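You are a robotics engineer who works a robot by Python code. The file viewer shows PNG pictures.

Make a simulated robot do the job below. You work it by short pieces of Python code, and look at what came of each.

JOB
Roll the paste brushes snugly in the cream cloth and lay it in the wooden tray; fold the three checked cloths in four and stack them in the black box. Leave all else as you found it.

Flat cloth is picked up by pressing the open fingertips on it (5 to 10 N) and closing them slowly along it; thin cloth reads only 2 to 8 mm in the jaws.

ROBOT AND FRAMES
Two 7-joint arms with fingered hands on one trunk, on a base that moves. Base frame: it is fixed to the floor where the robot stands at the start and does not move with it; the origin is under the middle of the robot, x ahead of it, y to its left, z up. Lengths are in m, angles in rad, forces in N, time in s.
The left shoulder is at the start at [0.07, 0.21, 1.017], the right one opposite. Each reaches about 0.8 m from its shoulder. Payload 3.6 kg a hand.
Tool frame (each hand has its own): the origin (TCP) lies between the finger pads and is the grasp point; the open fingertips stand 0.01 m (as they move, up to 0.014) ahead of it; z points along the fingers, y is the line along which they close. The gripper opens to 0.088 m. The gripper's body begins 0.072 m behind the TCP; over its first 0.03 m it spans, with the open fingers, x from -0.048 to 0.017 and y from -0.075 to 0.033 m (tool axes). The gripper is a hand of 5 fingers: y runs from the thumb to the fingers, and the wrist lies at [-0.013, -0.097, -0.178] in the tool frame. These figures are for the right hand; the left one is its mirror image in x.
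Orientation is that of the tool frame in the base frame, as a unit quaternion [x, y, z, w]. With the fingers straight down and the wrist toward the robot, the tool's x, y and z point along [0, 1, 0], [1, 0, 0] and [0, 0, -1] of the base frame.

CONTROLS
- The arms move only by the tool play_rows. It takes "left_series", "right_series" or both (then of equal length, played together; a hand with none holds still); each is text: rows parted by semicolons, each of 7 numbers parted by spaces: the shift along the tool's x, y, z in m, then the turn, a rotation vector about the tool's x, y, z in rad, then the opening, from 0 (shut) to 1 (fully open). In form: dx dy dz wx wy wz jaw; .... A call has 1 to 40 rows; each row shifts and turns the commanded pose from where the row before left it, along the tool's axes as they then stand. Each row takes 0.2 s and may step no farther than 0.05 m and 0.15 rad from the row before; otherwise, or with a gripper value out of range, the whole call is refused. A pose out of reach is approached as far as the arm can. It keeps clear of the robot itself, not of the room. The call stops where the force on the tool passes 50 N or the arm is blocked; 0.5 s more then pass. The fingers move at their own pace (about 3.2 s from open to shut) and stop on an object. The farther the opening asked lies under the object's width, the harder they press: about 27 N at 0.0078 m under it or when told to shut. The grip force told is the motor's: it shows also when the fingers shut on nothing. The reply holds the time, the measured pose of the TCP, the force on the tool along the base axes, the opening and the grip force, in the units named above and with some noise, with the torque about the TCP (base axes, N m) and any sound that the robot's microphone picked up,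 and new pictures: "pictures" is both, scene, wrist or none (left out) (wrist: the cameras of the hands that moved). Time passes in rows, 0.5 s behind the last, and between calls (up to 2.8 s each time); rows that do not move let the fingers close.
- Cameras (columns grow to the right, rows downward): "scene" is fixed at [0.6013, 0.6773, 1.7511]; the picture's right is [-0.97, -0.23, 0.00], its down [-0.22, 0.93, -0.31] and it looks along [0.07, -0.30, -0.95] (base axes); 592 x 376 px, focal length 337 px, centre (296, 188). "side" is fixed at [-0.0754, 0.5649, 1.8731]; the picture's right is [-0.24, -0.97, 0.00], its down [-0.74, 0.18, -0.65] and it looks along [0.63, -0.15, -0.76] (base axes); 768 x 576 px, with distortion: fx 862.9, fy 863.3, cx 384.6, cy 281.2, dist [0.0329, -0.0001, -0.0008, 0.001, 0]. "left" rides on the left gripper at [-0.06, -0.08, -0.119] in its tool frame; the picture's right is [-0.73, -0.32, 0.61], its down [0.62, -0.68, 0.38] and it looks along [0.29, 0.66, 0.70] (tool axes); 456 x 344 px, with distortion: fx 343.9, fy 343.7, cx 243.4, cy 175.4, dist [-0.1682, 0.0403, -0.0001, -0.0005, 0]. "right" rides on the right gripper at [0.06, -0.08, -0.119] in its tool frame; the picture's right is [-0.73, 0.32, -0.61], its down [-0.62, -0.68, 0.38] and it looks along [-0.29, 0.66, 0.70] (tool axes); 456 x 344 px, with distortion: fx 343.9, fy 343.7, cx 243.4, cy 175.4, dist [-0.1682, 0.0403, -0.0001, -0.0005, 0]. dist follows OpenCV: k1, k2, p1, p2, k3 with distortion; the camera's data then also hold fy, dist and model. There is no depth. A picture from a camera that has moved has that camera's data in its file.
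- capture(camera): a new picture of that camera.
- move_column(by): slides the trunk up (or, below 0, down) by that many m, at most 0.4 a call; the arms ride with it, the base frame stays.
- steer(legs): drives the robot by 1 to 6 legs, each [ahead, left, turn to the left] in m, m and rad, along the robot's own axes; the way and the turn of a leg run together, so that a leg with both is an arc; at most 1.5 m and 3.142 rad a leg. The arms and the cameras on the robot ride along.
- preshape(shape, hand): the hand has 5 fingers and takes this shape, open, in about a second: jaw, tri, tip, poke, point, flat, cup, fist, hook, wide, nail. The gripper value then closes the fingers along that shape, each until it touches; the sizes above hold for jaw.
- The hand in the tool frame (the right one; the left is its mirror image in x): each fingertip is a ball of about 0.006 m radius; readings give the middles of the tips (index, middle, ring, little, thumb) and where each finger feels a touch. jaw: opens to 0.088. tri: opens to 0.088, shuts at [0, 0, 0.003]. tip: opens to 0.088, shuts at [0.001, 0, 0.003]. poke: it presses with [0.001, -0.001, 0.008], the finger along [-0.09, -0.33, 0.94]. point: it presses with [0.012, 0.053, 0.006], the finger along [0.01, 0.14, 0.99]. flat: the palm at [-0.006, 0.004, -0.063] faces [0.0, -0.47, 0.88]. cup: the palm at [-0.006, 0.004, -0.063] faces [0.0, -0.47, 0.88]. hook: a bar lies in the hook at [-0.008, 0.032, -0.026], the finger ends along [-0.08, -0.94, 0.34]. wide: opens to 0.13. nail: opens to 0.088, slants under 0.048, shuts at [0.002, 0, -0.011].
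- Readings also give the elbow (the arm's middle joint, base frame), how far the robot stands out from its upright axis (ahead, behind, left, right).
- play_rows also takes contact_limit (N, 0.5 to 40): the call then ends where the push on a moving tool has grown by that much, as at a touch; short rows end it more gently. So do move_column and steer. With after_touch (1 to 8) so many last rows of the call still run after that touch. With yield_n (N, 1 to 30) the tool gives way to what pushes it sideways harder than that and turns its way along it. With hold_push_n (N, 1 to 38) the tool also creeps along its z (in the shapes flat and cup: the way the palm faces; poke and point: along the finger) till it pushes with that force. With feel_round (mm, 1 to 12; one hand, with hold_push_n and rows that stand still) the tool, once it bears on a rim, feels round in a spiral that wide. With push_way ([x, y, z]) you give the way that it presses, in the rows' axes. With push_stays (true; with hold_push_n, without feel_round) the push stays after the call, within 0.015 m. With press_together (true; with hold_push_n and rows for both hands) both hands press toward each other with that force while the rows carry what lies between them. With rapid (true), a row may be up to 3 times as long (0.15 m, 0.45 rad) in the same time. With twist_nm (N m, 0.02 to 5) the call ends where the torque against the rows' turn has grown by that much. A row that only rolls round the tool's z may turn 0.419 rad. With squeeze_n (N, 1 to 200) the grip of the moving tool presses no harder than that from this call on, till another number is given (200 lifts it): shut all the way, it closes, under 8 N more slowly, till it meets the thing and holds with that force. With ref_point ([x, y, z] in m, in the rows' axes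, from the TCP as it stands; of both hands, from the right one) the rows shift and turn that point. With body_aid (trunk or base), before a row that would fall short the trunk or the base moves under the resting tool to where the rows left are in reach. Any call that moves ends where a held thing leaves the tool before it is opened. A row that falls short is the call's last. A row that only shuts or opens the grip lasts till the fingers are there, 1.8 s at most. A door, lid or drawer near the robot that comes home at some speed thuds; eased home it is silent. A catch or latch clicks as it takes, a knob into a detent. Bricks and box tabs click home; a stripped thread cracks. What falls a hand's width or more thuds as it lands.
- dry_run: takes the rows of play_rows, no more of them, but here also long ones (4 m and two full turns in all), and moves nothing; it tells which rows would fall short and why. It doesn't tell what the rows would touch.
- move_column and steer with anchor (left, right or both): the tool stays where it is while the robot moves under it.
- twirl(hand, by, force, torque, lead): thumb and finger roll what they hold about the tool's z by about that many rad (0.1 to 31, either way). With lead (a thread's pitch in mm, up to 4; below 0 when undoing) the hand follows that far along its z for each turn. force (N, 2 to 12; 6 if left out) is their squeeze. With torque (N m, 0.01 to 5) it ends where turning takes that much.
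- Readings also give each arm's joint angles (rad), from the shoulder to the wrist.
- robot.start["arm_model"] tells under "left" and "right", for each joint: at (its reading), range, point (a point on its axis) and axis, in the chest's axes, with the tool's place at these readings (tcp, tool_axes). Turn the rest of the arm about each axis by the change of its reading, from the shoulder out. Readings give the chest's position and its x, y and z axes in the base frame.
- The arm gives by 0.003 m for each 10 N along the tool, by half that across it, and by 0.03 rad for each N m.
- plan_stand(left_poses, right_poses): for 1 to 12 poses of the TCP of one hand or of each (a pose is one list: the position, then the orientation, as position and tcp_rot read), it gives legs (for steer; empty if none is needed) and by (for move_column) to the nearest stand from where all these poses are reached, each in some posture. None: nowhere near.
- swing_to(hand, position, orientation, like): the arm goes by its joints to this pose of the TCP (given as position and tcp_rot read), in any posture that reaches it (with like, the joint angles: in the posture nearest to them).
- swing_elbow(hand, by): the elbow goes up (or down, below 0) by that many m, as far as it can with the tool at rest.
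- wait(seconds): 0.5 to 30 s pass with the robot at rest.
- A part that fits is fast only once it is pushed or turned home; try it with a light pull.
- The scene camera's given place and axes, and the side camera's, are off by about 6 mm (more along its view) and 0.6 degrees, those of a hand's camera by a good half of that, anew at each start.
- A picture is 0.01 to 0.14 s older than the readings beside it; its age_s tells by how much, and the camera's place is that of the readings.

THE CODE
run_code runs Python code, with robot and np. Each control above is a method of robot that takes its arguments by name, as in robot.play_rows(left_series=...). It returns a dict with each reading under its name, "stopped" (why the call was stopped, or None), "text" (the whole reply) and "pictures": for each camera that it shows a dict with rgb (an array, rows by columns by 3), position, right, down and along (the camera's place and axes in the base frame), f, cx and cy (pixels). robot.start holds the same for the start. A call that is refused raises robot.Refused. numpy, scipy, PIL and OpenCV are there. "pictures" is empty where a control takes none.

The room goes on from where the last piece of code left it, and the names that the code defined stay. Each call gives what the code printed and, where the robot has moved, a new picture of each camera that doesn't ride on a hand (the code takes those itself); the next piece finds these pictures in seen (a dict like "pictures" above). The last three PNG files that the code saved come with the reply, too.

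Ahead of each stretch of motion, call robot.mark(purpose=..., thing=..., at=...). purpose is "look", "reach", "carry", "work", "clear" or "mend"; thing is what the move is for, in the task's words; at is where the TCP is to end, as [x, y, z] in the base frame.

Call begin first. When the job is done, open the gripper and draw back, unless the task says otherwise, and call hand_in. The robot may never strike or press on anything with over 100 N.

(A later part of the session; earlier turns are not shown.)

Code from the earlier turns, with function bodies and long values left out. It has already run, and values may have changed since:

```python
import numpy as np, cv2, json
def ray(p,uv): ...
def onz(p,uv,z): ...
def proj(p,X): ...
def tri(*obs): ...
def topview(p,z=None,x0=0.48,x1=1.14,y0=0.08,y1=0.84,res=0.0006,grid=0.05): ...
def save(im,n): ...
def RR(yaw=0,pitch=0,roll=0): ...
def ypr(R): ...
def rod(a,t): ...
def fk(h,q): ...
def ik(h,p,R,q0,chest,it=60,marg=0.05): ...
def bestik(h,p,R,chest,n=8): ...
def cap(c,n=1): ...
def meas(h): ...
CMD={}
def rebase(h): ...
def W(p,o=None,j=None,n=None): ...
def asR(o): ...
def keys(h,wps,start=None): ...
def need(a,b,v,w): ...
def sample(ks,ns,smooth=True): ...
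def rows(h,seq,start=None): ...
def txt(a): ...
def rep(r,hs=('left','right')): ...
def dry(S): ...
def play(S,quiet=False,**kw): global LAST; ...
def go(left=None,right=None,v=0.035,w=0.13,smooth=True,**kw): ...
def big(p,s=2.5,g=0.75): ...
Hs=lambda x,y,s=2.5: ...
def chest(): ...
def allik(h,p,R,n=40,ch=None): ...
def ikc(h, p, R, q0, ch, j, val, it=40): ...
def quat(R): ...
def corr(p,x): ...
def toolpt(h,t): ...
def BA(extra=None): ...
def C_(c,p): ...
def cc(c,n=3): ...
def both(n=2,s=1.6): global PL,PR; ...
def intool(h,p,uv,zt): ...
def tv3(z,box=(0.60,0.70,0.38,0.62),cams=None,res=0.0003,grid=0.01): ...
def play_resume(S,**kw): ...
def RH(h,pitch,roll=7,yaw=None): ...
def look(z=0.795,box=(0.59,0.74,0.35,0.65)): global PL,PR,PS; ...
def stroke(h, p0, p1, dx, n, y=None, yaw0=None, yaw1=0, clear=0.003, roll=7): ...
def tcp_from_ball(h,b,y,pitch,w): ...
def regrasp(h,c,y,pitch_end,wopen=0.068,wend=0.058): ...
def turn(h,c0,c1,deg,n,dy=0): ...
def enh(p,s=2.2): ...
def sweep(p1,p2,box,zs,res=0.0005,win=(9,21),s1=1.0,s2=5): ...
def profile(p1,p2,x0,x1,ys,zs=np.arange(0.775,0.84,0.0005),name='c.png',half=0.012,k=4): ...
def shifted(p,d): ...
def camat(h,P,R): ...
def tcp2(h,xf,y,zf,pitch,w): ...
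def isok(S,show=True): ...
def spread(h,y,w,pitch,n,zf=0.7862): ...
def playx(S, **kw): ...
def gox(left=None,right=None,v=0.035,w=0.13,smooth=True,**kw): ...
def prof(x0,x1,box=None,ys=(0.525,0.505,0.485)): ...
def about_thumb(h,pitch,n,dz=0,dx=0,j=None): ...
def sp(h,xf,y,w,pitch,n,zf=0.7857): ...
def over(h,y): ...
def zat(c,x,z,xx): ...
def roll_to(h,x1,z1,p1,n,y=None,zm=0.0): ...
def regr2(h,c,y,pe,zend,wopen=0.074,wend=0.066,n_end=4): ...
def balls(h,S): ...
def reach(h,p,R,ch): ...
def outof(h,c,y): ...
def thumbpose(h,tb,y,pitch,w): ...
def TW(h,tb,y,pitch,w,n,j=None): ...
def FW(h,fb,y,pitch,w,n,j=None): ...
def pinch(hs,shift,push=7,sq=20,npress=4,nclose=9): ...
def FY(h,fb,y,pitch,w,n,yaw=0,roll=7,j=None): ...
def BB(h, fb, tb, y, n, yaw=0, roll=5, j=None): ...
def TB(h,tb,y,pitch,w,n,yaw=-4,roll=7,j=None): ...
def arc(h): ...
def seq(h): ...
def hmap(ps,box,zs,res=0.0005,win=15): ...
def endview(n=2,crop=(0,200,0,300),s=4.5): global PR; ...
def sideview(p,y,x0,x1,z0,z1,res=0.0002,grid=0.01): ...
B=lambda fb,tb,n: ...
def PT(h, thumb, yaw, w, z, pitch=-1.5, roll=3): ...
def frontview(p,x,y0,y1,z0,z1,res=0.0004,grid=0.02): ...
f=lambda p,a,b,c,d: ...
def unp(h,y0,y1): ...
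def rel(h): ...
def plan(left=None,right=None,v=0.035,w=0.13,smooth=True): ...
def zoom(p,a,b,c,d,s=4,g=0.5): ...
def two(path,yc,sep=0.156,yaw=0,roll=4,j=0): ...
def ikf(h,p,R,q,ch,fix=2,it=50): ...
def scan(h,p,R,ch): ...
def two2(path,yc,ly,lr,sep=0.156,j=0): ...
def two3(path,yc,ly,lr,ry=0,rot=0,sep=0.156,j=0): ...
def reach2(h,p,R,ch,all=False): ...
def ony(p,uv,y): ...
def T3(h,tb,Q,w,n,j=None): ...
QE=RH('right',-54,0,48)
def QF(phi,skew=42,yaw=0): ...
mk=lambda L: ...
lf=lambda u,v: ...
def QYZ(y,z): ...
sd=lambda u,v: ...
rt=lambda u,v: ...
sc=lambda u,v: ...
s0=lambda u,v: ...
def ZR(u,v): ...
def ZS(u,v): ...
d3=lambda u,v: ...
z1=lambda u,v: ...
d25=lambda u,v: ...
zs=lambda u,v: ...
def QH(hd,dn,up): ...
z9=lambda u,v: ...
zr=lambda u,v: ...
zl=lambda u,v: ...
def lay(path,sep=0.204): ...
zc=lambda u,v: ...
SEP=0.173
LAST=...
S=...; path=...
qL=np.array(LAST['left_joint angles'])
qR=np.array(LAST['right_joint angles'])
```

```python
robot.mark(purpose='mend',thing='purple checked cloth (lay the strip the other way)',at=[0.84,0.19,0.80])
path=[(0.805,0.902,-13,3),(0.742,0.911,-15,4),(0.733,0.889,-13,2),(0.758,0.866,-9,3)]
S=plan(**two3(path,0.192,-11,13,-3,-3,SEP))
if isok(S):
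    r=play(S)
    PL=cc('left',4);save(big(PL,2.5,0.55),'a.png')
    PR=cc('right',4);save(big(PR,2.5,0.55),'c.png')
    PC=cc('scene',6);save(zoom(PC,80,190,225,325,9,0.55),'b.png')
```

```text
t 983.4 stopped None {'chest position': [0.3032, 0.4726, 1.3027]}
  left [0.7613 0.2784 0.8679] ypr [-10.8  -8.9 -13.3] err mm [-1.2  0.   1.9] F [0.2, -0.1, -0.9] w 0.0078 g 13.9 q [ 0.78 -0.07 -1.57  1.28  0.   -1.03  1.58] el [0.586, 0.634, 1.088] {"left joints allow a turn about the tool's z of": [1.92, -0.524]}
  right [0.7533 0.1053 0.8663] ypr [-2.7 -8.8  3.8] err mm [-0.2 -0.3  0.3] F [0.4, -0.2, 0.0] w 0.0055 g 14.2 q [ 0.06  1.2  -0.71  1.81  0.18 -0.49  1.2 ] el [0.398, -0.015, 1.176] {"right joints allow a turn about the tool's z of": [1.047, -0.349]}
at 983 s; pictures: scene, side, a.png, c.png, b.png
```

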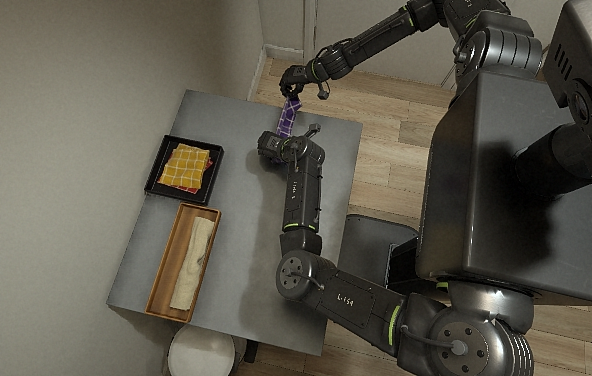

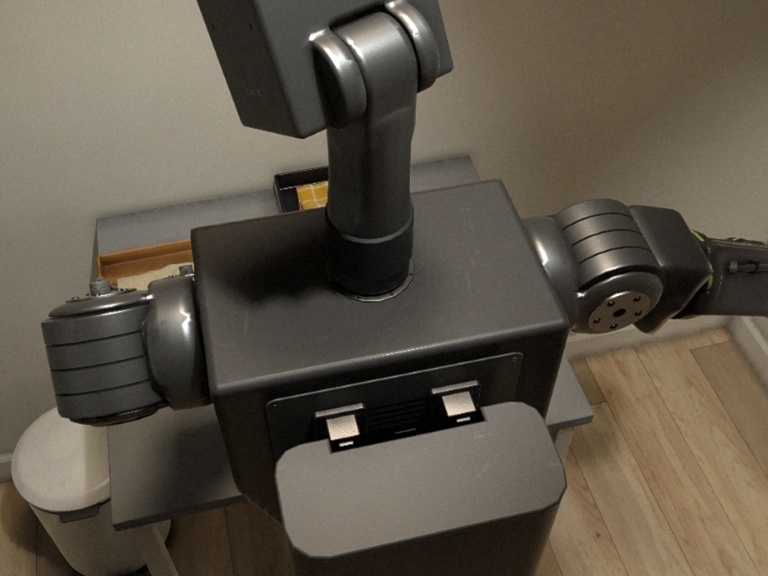

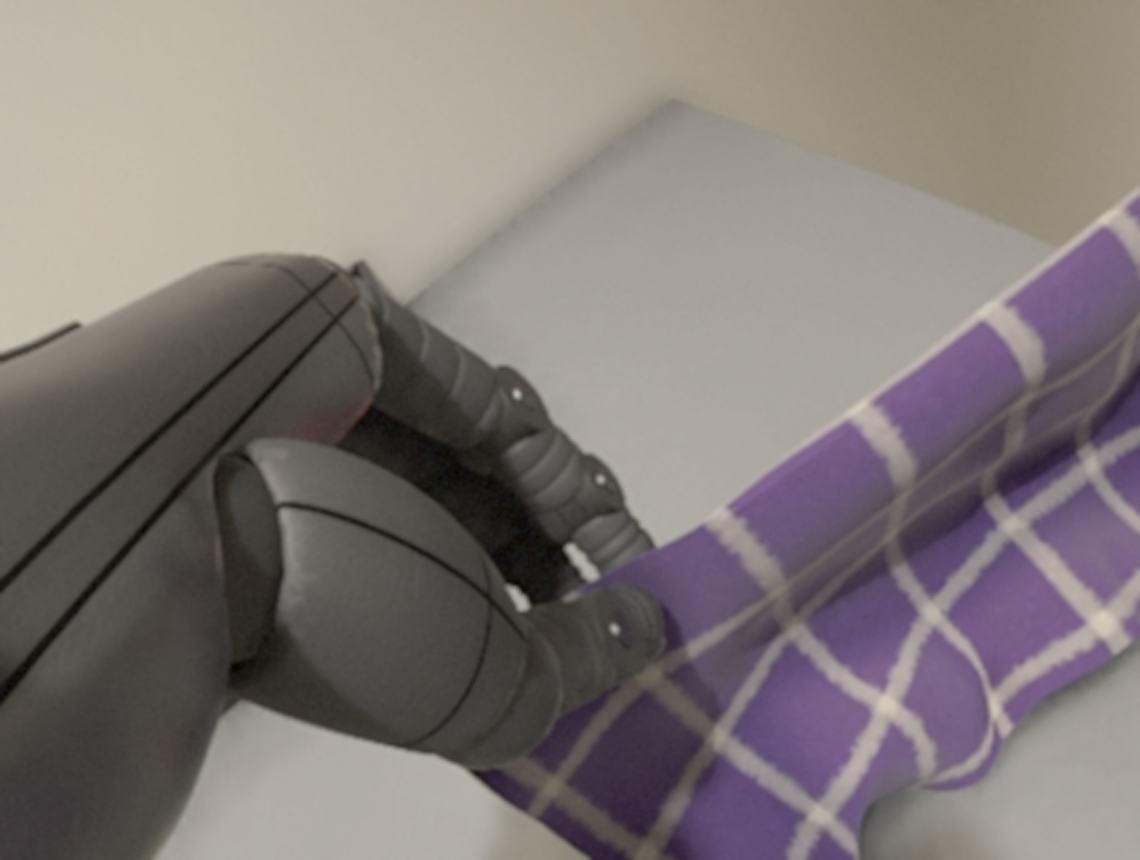

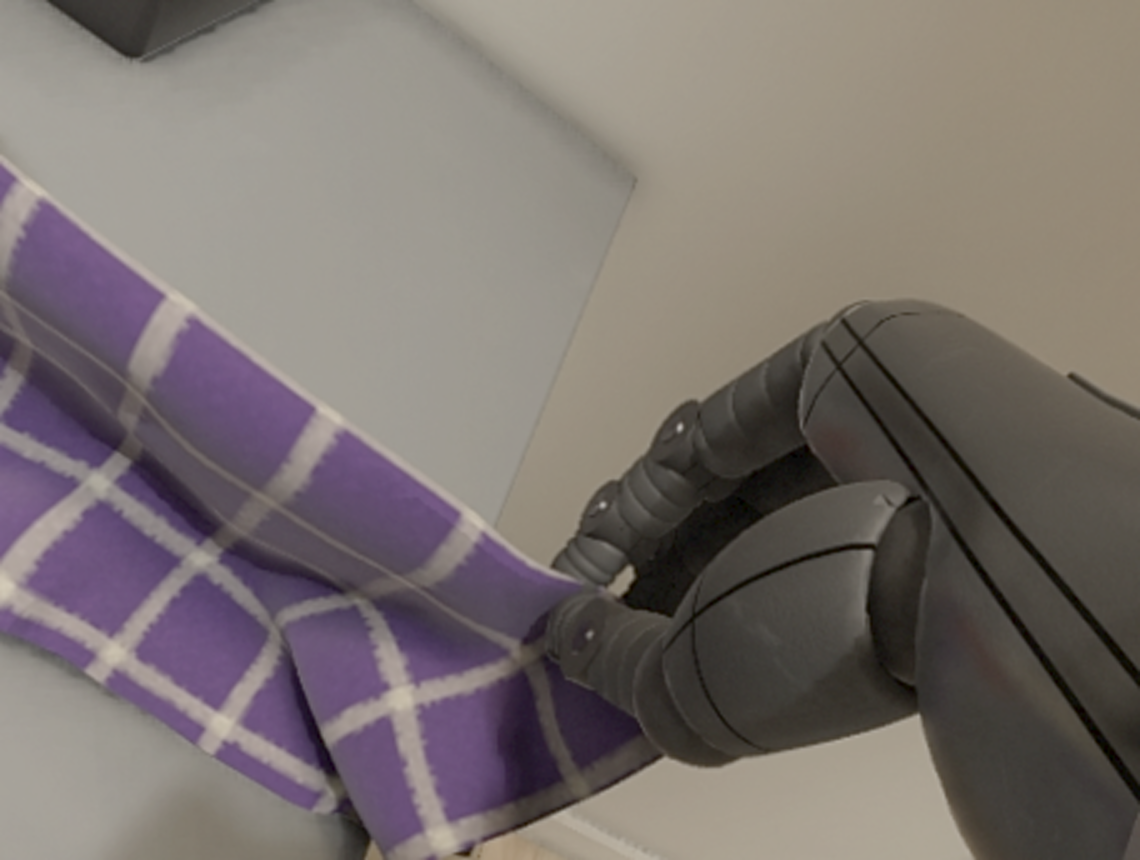

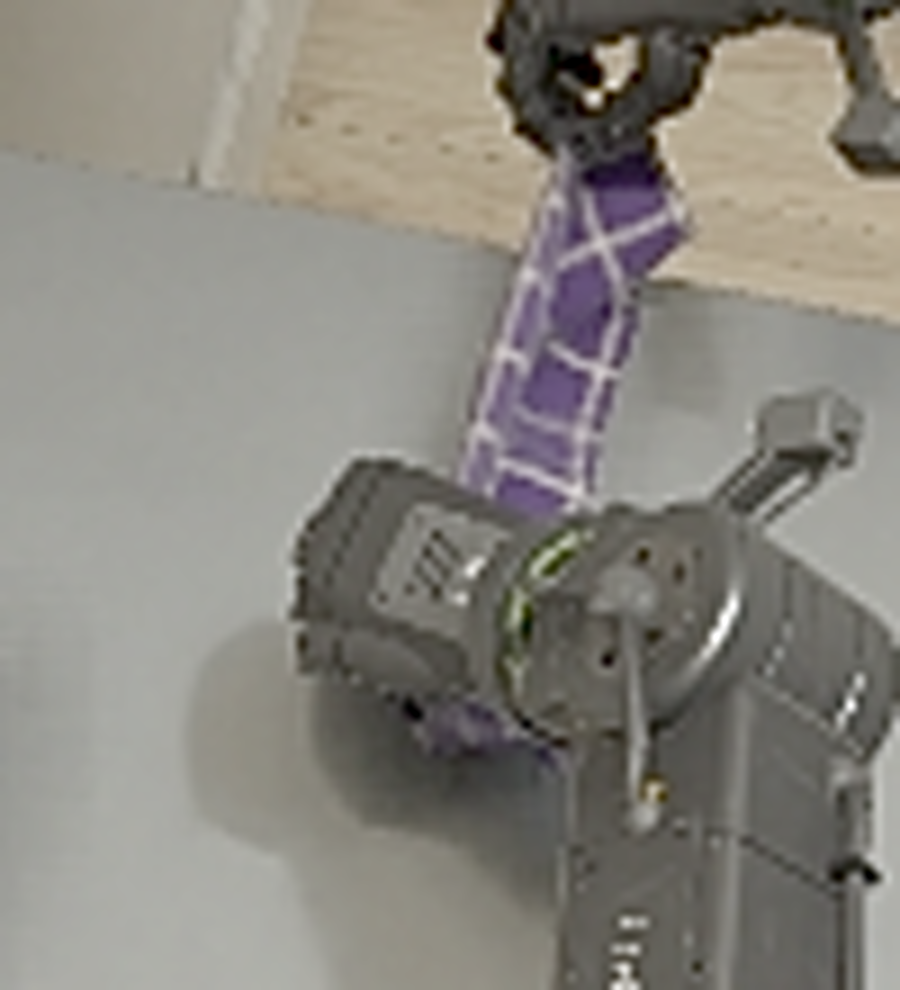

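```python
r=robot.move_column(by=-0.145,anchor='both');LAST=r;rebase('left');rebase('right');rep(r)
robot.mark(purpose='carry',thing='purple checked cloth',at=[0.845,0.19,0.80])
path=[(0.80,0.835,-2,4),(0.845,0.803,6,5)]
S=plan(**two3(path,0.192,-11,[14,15],-3,-3,SEP))
if not r['stopped'] and isok(S):
    r=play(S)
    PL=cc('left',4);save(big(PL,2.5,0.55),'a.png')
    PR=cc('right',4);save(big(PR,2.5,0.55),'c.png')
    PC=cc('scene',6);save(zoom(PC,80,190,215,315,9,0.55),'b.png')
```

```text
t 986.1 stopped None {'chest position': [0.3033, 0.4728, 1.1599]}
  left [0.7613 0.2785 0.8684] ypr [-10.8  -8.8 -13.4] err mm [0. 0. 0.] F [0.6, 0.2, -0.8] w 0.0078 g 14.5 q [ 0.99 -0.03 -1.45  1.63  0.23 -1.37  1.48] el [0.629, 0.646, 0.995] {}
  right [0.7539 0.1048 0.867 ] ypr [-2.6 -8.9  3.7] err mm [0. 0. 0.] F [1.0, 0.0, 0.2] w 0.0055 g 14.0 q [ 0.11  1.57 -0.58  2.14  0.53 -0.61  1.2 ] el [0.394, -0.042, 1.146] {}
t 988.5 stopped None {'chest position': [0.304, 0.4729, 1.1575]}
  left [0.8501 0.2787 0.8021] ypr [-11.2   5.8 -14.9] err mm [ 0.6  0.3 -0.9] F [-0.6, -0.7, -0.4] w 0.0067 g 14.0 q [ 1.12 -0.16 -1.49  0.97  0.73 -0.97  1.2 ] el [0.641, 0.605, 1.03] {"left joints allow a turn about the tool's z of": [0.698, -0.524]}
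  right [0.8402 0.1055 0.8025] ypr [-3.1  5.9  4.1] err mm [-0.3 -0.1 -0.5] F [0.5, 0.6, 0.0] w 0.0053 g 14.3 q [ 0.56  1.04 -0.72  1.6   0.93 -0.98  0.5 ] el [0.478, 0.009, 1.023] {"right joints allow a turn about the tool's z of": [0.698, -1.396]}
at 988 s; pictures: scene, side, a.png, c.png, b.png
```

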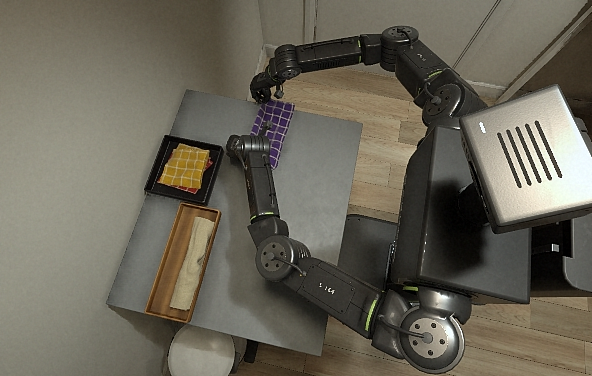

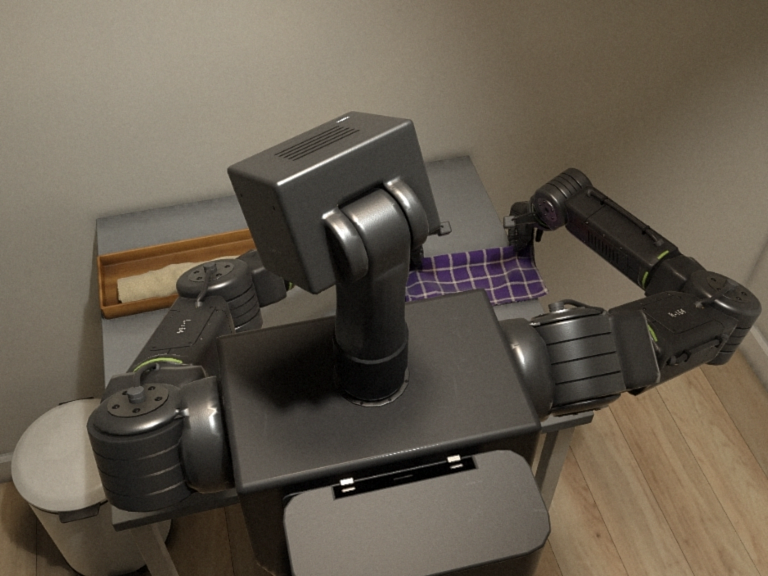

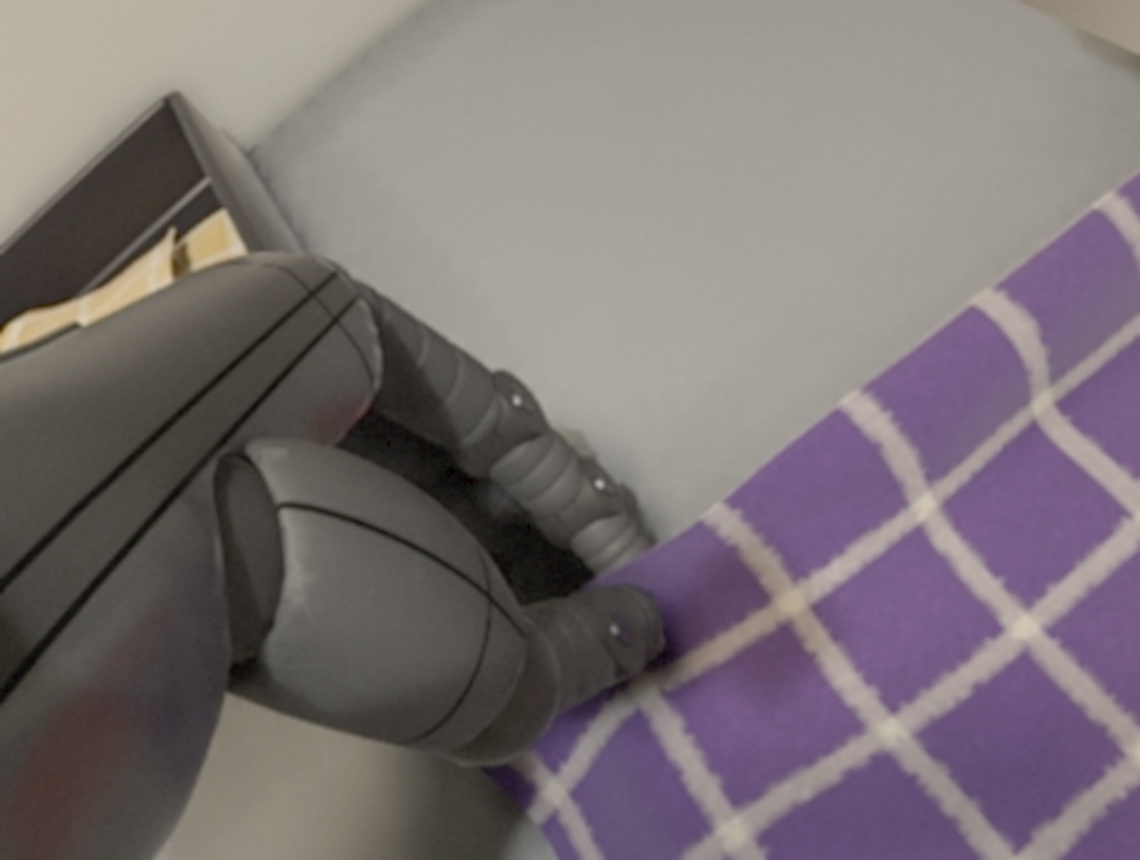

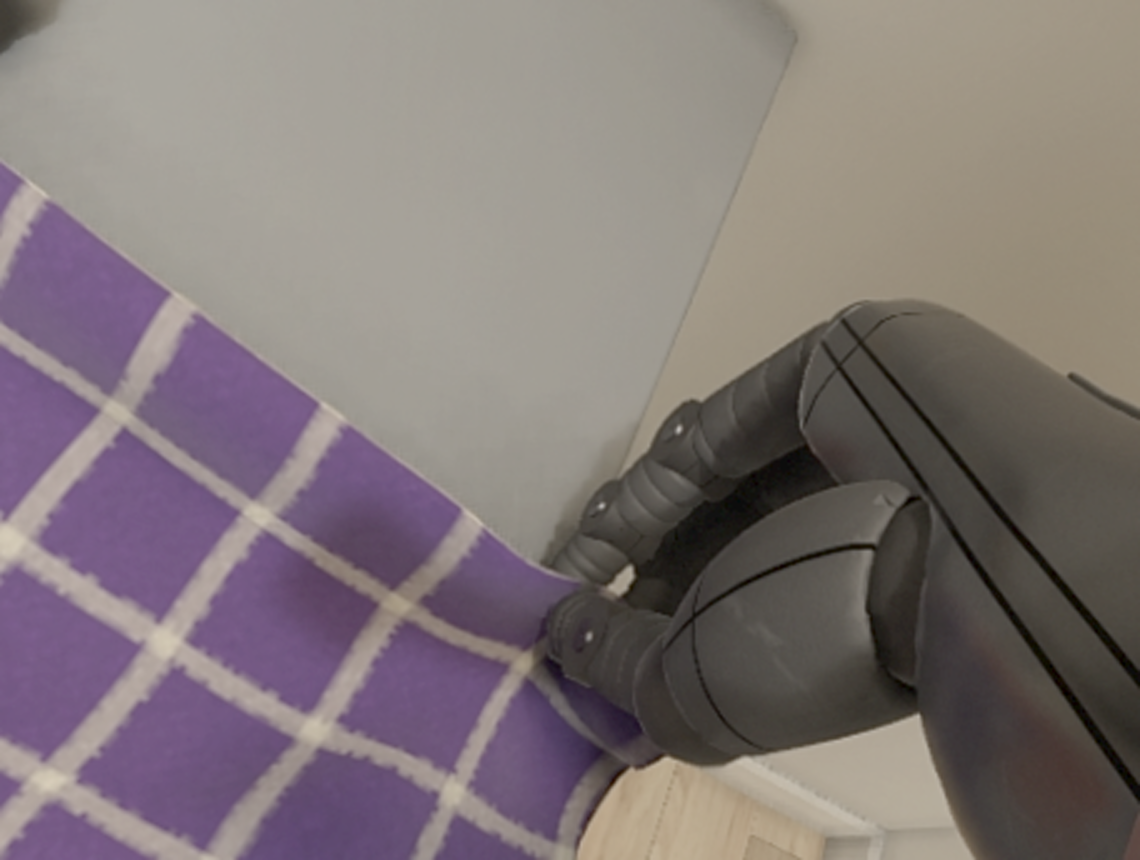

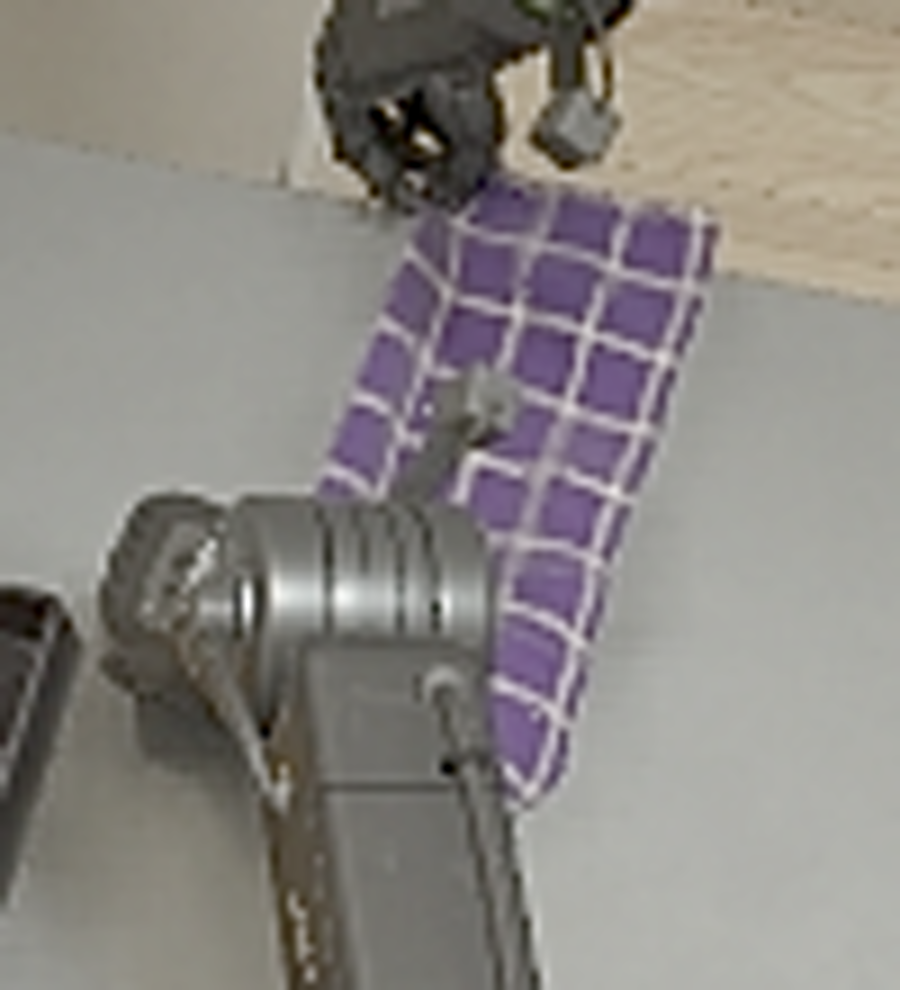

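```python
robot.mark(purpose='clear',thing='purple checked cloth',at=[0.74,0.035,0.93])
Wp={}
for h in ('left','right'):
    P,R=CMD[h]
    Wp[h]=[W(P+[0.006,0,0.002],R,0.2,3),W(P+[0.02,0,0.012],R,0.24,2),W(P+[0.02,0,0.05],R,0.26,2)]
Wp['left']+=[W((0.845,0.30,0.91),RH('left',-12,13,-14),0.35,4),W((0.80,0.33,0.955),RH('left',-28,12,-22),0.45,6)]
Wp['right']+=[W((0.82,0.06,0.895),RH('right',-12,3,12),0.4,4),W((0.738,0.03,0.89),RH('right',-42,0,45),0.6,6)]
S=plan(**Wp)
if isok(S):
    playx(S)
    PL=cc('left',4);save(big(PL,2.5,0.55),'a.png')
    PR=cc('right',4);save(big(PR,2.5,0.55),'c.png')
    PC=cc('scene',6);PS=cc('side',6);save(np.hstack([topview(PC,0.787,0.68,0.92,0.04,0.36,0.0004,0.02),topview(PS,0.787,0.68,0.92,0.04,0.26,0.0004,0.02)]),'b.png')
```

```text
t 993.7 stopped None {'chest position': [0.3031, 0.473, 1.157]}
  left [0.7999 0.3299 0.9546] ypr [-22.2 -28.2 -11.4] err mm [-0.1 -0.1 -0.4] F [2.6, 0.0, -1.5] w 0.037 g 0.0 q [ 1.26  0.25 -1.58  1.92  0.16 -1.16  1.54] el [0.662, 0.731, 1.064] {"left joints allow a turn about the tool's z of": [2.967, -0.349]}
  right [0.7377 0.0301 0.8894] ypr [ 44.8 -42.3   0.1] err mm [-0.3  0.1 -0.6] F [0.9, -0.8, 1.0] w 0.0521 g 0.1 q [-0.34  1.02  0.35  1.44  2.48 -1.08 -1.6 ] el [0.342, -0.001, 1.004] {"right joints allow a turn about the tool's z of": [1.047, -0.524]}
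at 994 s; pictures: scene, side, a.png, c.png, b.png
```

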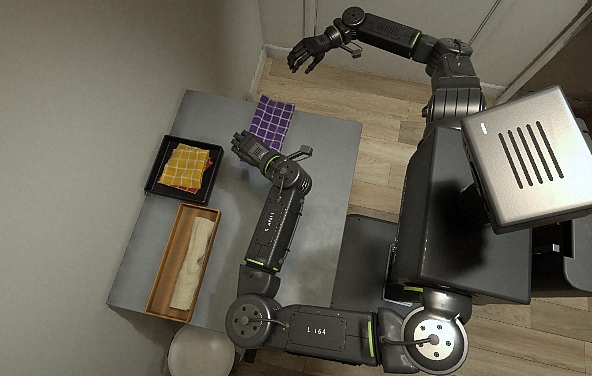

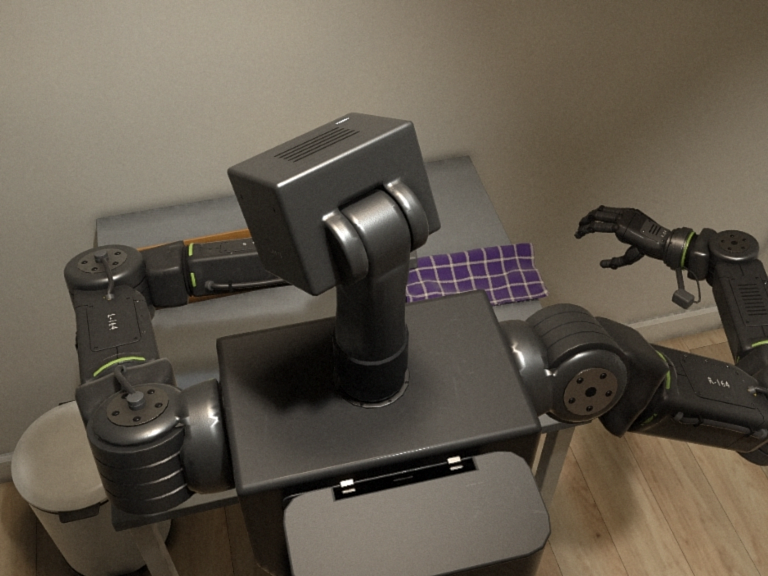

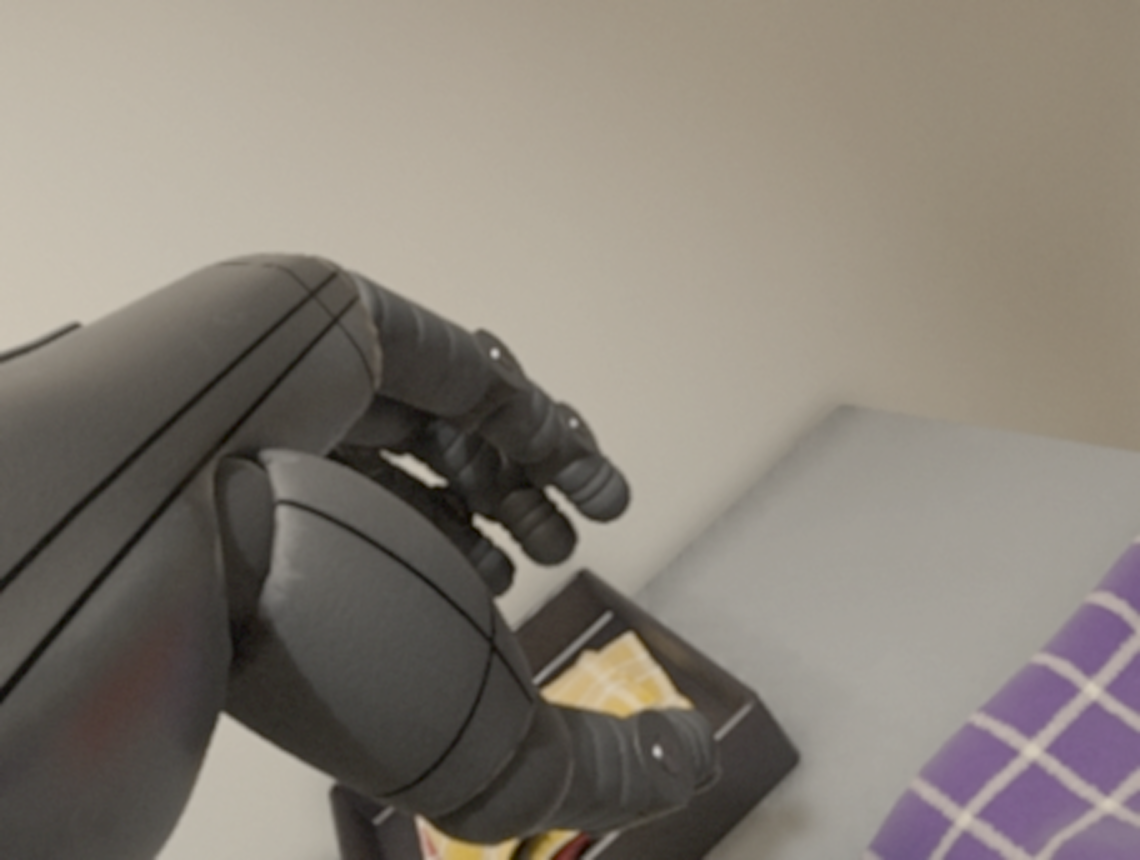

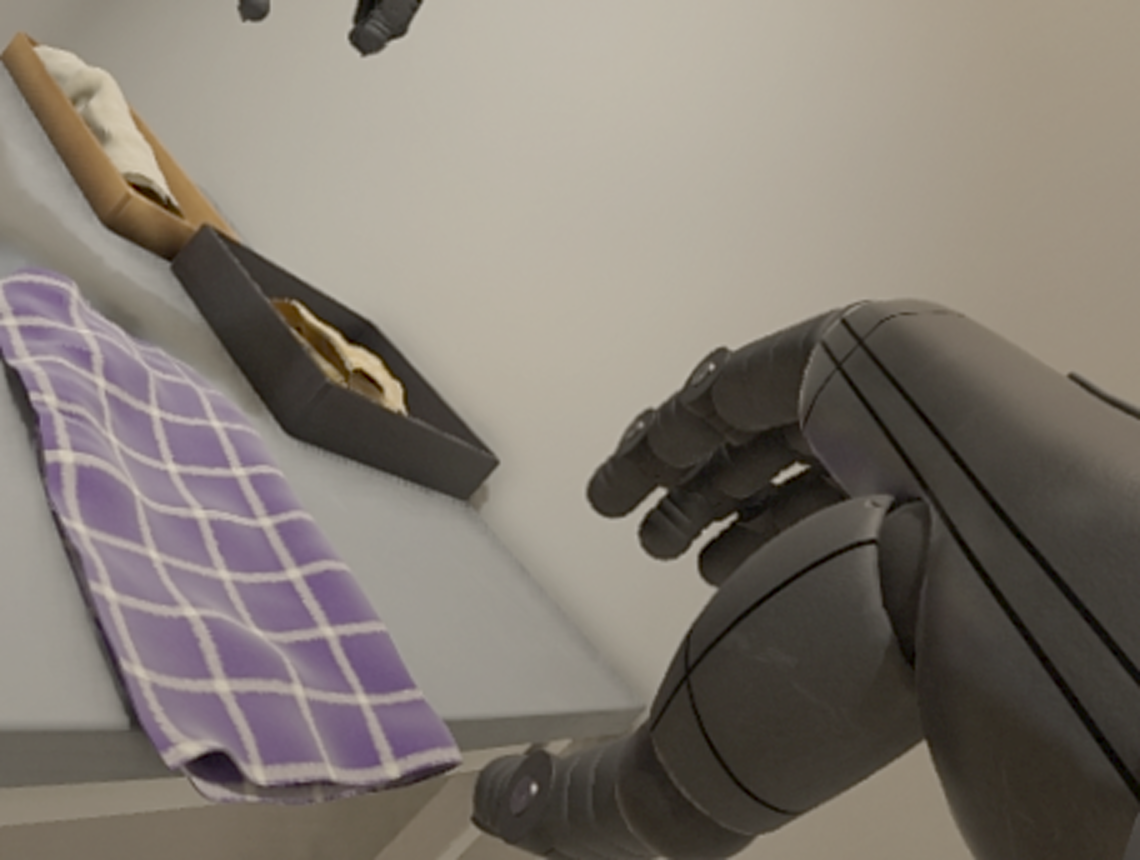

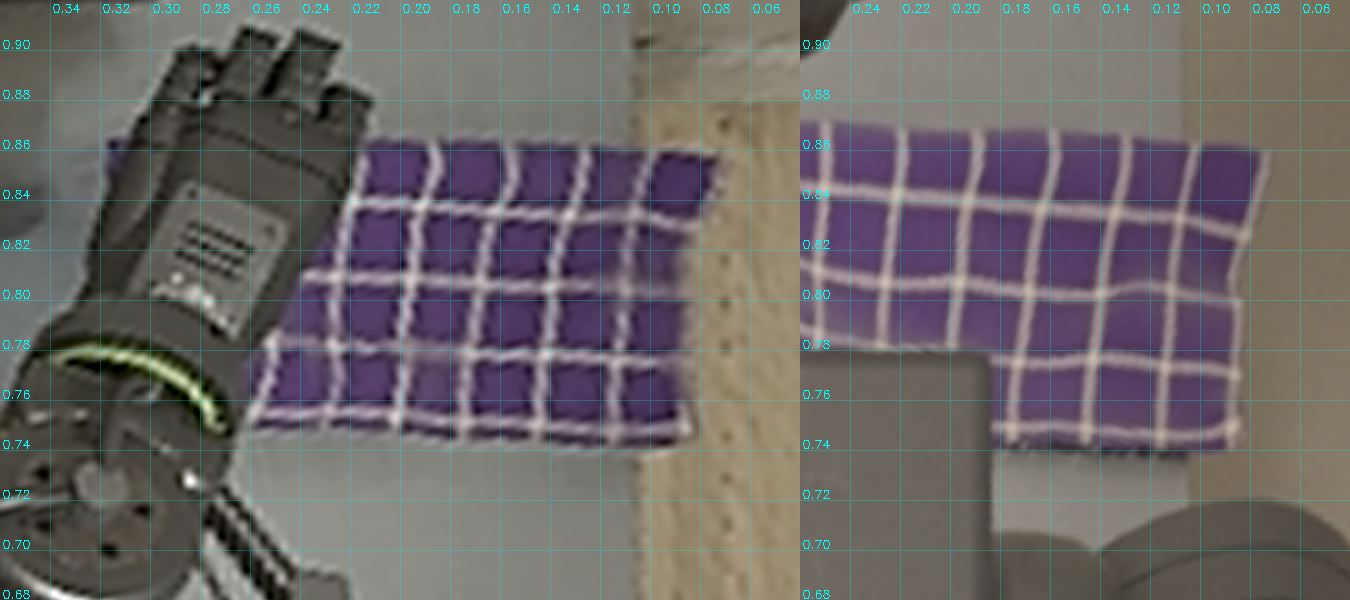

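```python
PR=cc('right',8);save(zoom(PR,260,344,30,200,7,0.5),'a.png')
def edge(dx=0,dy=0):
    return [T3('right',(0.755+dx,0.05+dy,0.748),QE,0.064,6),T3('right',(0.779+dx,0.0885+dy,0.748),QE,0.064,3),T3('right',(0.784+dx,0.09+dy,0.773),QE,0.034,4),T3('right',(0.785+dx,0.091+dy,0.783),QE,0.008,4,j=0)]
lift=[W((0.788,0.096,0.815),QE,0,2),W((0.791,0.125,0.88),QF(36,42,-8),0,3),W((0.80,0.19,0.97),QF(18,42,-3),0,4),W((0.835,0.25,1.045),QF(3),0,4),W((0.885,0.285,1.08),QF(0),0,2),W((0.95,0.32,1.085),QF(0),0,2),W((0.998,0.333,1.075),QF(0),0,2)]
S=plan(right=edge()+lift);print(len(S['right']),isok(S))
ch=np.array(LAST['chest position']);q=np.array(LAST['right_joint angles'])
for f3 in (0.35,0,-0.4,-0.8):
    qq=q.copy();qq[2]=f3;out=[]
    for k in (5,8,16,21,25,29,35):
        qq,e,m,el=ikf('right',S['right'][k][0],S['right'][k][1],qq,ch);out.append('%s m%.2f'%(qq[4:].round(1),m))
    print(f3,out)
```

```text
38 True
0.35 ['[ 2.1 -1.5 -1.9] m-0.08', '[ 2.  -1.4 -1.8] m0.00', '[ 2.1 -1.4 -1.8] m0.01', '[ 2.  -1.3 -1.8] m0.16', '[ 1.7 -1.2 -1.7] m0.21', '[ 1.2 -1.8 -1.4] m-0.36', '[ 0.4 -1.9 -1.7] m-0.48']
0 ['[ 2.5 -1.4 -2. ] m0.05', '[ 2.4 -1.3 -1.9] m0.16', '[ 2.5 -1.2 -1.9] m0.17', '[ 2.5 -1.  -2.1] m0.32', '[ 2.4 -0.7 -2. ] m0.48', '[ 1.5 -1.2 -1.3] m0.26', '[ 0.8 -1.7 -1.5] m-0.31']
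-0.4 ['[ 2.9 -1.3 -2.1] m-0.04', '[ 2.9 -1.2 -2.1] m-0.00', '[ 2.9 -1.2 -2.1] m-0.04', '[ 3.  -0.9 -2.4] m-0.16', '[ 2.9 -0.6 -2.4] m-0.05', '[ 1.8 -0.8 -1.3] m0.49', '[ 1.1 -1.4 -1.3] m-0.02']
-0.8 ['[ 3.2 -1.3 -2.3] m-0.37', '[ 3.2 -1.2 -2.3] m-0.35', '[ 3.2 -1.2 -2.3] m-0.38', '[ 3.3 -0.9 -2.6] m-0.45', '[ 3.1 -0.6 -2.6] m-0.23', '[ 1.9 -0.6 -1.4] m0.49', '[ 1.4 -1.2 -1.2] m0.25']
at 994 s; pictures: scene, side, a.png
```

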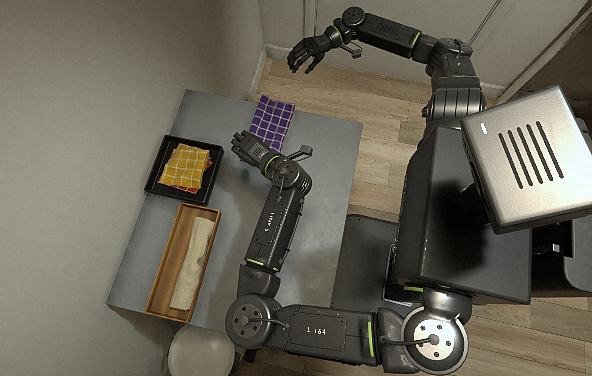

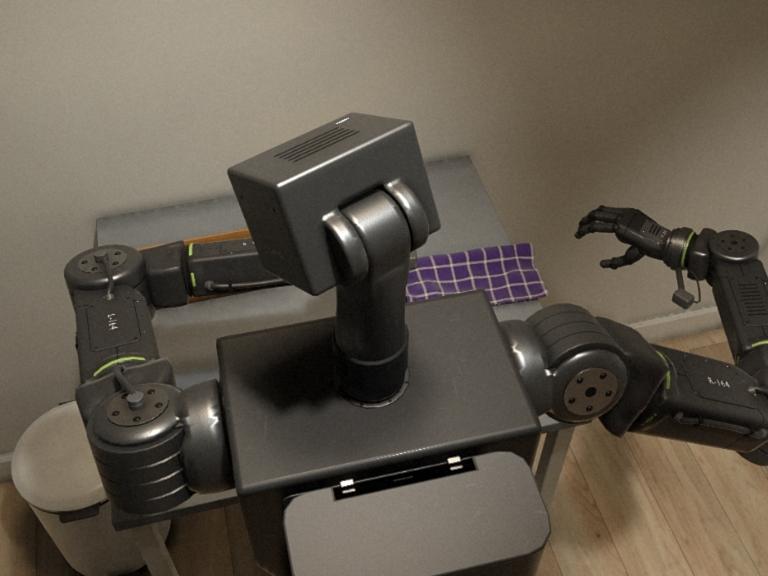

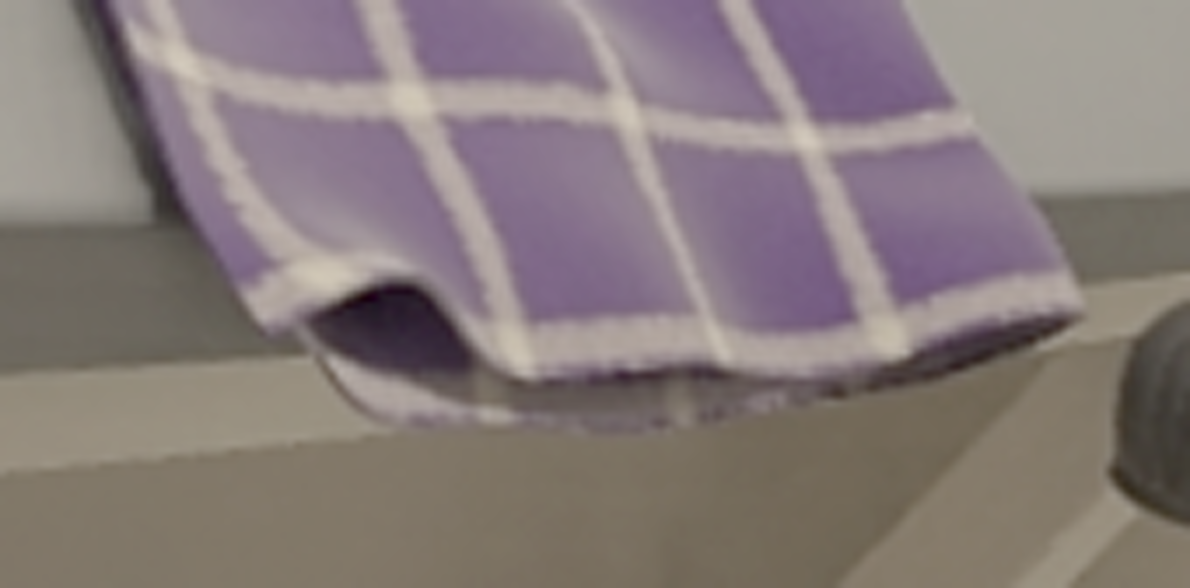

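```python
robot.mark(purpose='reach',thing='purple checked cloth end',at=[0.79,0.097,0.79])
PRa=PR
S=plan(right=edge()[:1])
if isok(S):
    play(S)
    PR=cc('right',6);save(big(PR,3,0.55),'a.png')
```

```text
t 995.6 stopped None {'chest position': [0.3034, 0.4733, 1.1571]}
  right [0.7686 0.0661 0.7806] ypr [ 48.  -54.2  -0.2] err mm [ 0.1  1.1 -0.3] F [0.2, -0.1, 1.2] w 0.0643 g 0.0 q [ 0.11  0.71  0.09  0.87  2.41 -1.39 -1.95] el [0.424, 0.062, 0.931] {"right joints allow a turn about the tool's z of": [1.745, 0.0]}
at 996 s; pictures: scene, side, a.png
```

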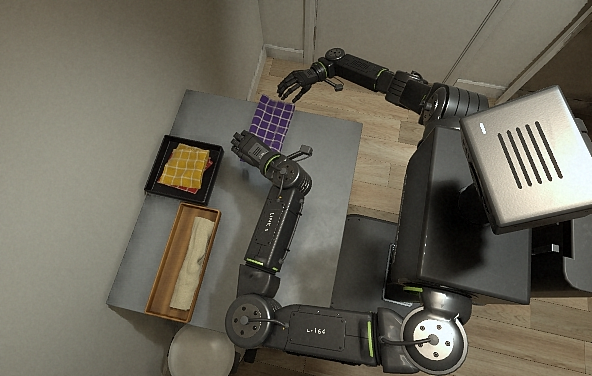

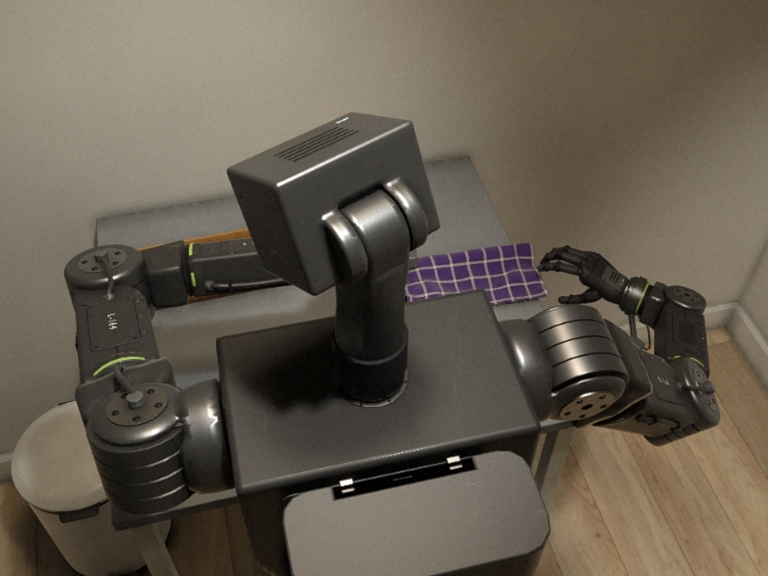

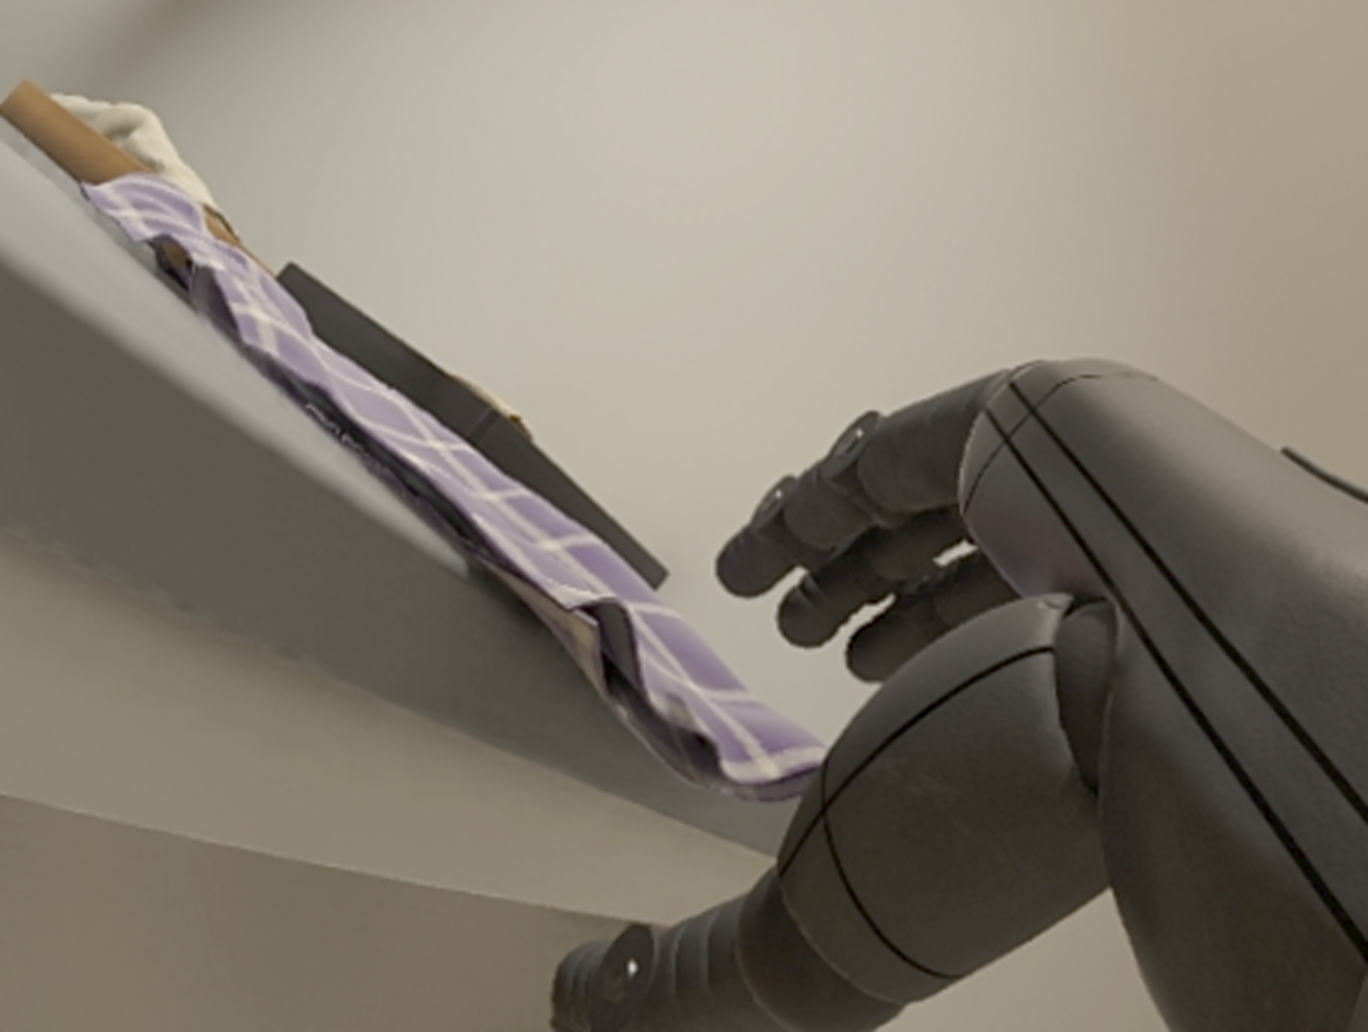

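```python
PR=cc('right',12);save(zoom(PR,170,280,150,290,8,0.42),'a.png');save(zoom(PR,50,200,20,180,6,0.45),'b.png')
za=lambda u,v:(30+u/7,260+v/7)
def epi(pa,uv,pb,o,s,ts):
    r=ray(pa,uv)
    for t in ts:
        X=pa['position']+t*r;print('  ',X.round(4),((proj(pb,X)-o)*s).round())
for nm,q in [('top corner',(270,335)),('top L7',(525,378)),('top L6',(728,368)),('bot L1',(500,424)),('bot L2',(683,428)),('bot corner?',(300,335)),('bot bend',(375,420))]:
    print(nm);r=ray(PRa,za(*q));ts=[(z-PRa['position'][2])/r[2] for z in (0.795,0.785,0.775,0.765)];epi(PRa,za(*q),PR,np.array([150,170]),8,ts)
```

```text
top corner
   [0.7326 0.0767 0.795 ] [451. 124.]
   [0.7429 0.0841 0.785 ] [321. 276.]
   [0.7532 0.0916 0.775 ] [211. 405.]
   [0.7636 0.099  0.765 ] [118. 515.]
top L7
   [0.7571 0.0705 0.795 ] [719. 352.]
   [0.7693 0.0775 0.785 ] [600. 484.]
   [0.7814 0.0845 0.775 ] [500. 595.]
   [0.7936 0.0915 0.765 ] [415. 690.]
top L6
   [0.7831 0.0694 0.795 ] [874. 489.]
   [0.7973 0.0763 0.785 ] [770. 602.]
   [0.8114 0.0832 0.775 ] [680. 699.]
   [0.8255 0.0902 0.765 ] [604. 781.]
bot L1
   [0.7514 0.0661 0.795 ] [741. 364.]
   [0.7631 0.0727 0.785 ] [617. 502.]
   [0.7749 0.0794 0.775 ] [512. 619.]
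   [0.7866 0.0861 0.765 ] [422. 719.]
bot L2
   [0.7724 0.0634 0.795 ] [896. 499.]
   [0.7858 0.0699 0.785 ] [783. 621.]
   [0.7991 0.0764 0.775 ] [687. 724.]
   [0.8124 0.0828 0.765 ] [604. 812.]
bot corner?
   [0.7355 0.0765 0.795 ] [479. 148.]
   [0.7461 0.0839 0.785 ] [351. 298.]
   [0.7566 0.0914 0.775 ] [243. 424.]
   [0.7672 0.0988 0.765 ] [151. 532.]
bot bend
   [0.7386 0.0677 0.795 ] [627. 265.]
   [0.7494 0.0745 0.785 ] [495. 415.]
   [0.7602 0.0813 0.775 ] [384. 542.]
   [0.771  0.0881 0.765 ] [289. 650.]
at 996 s; pictures: a.png, b.png
```

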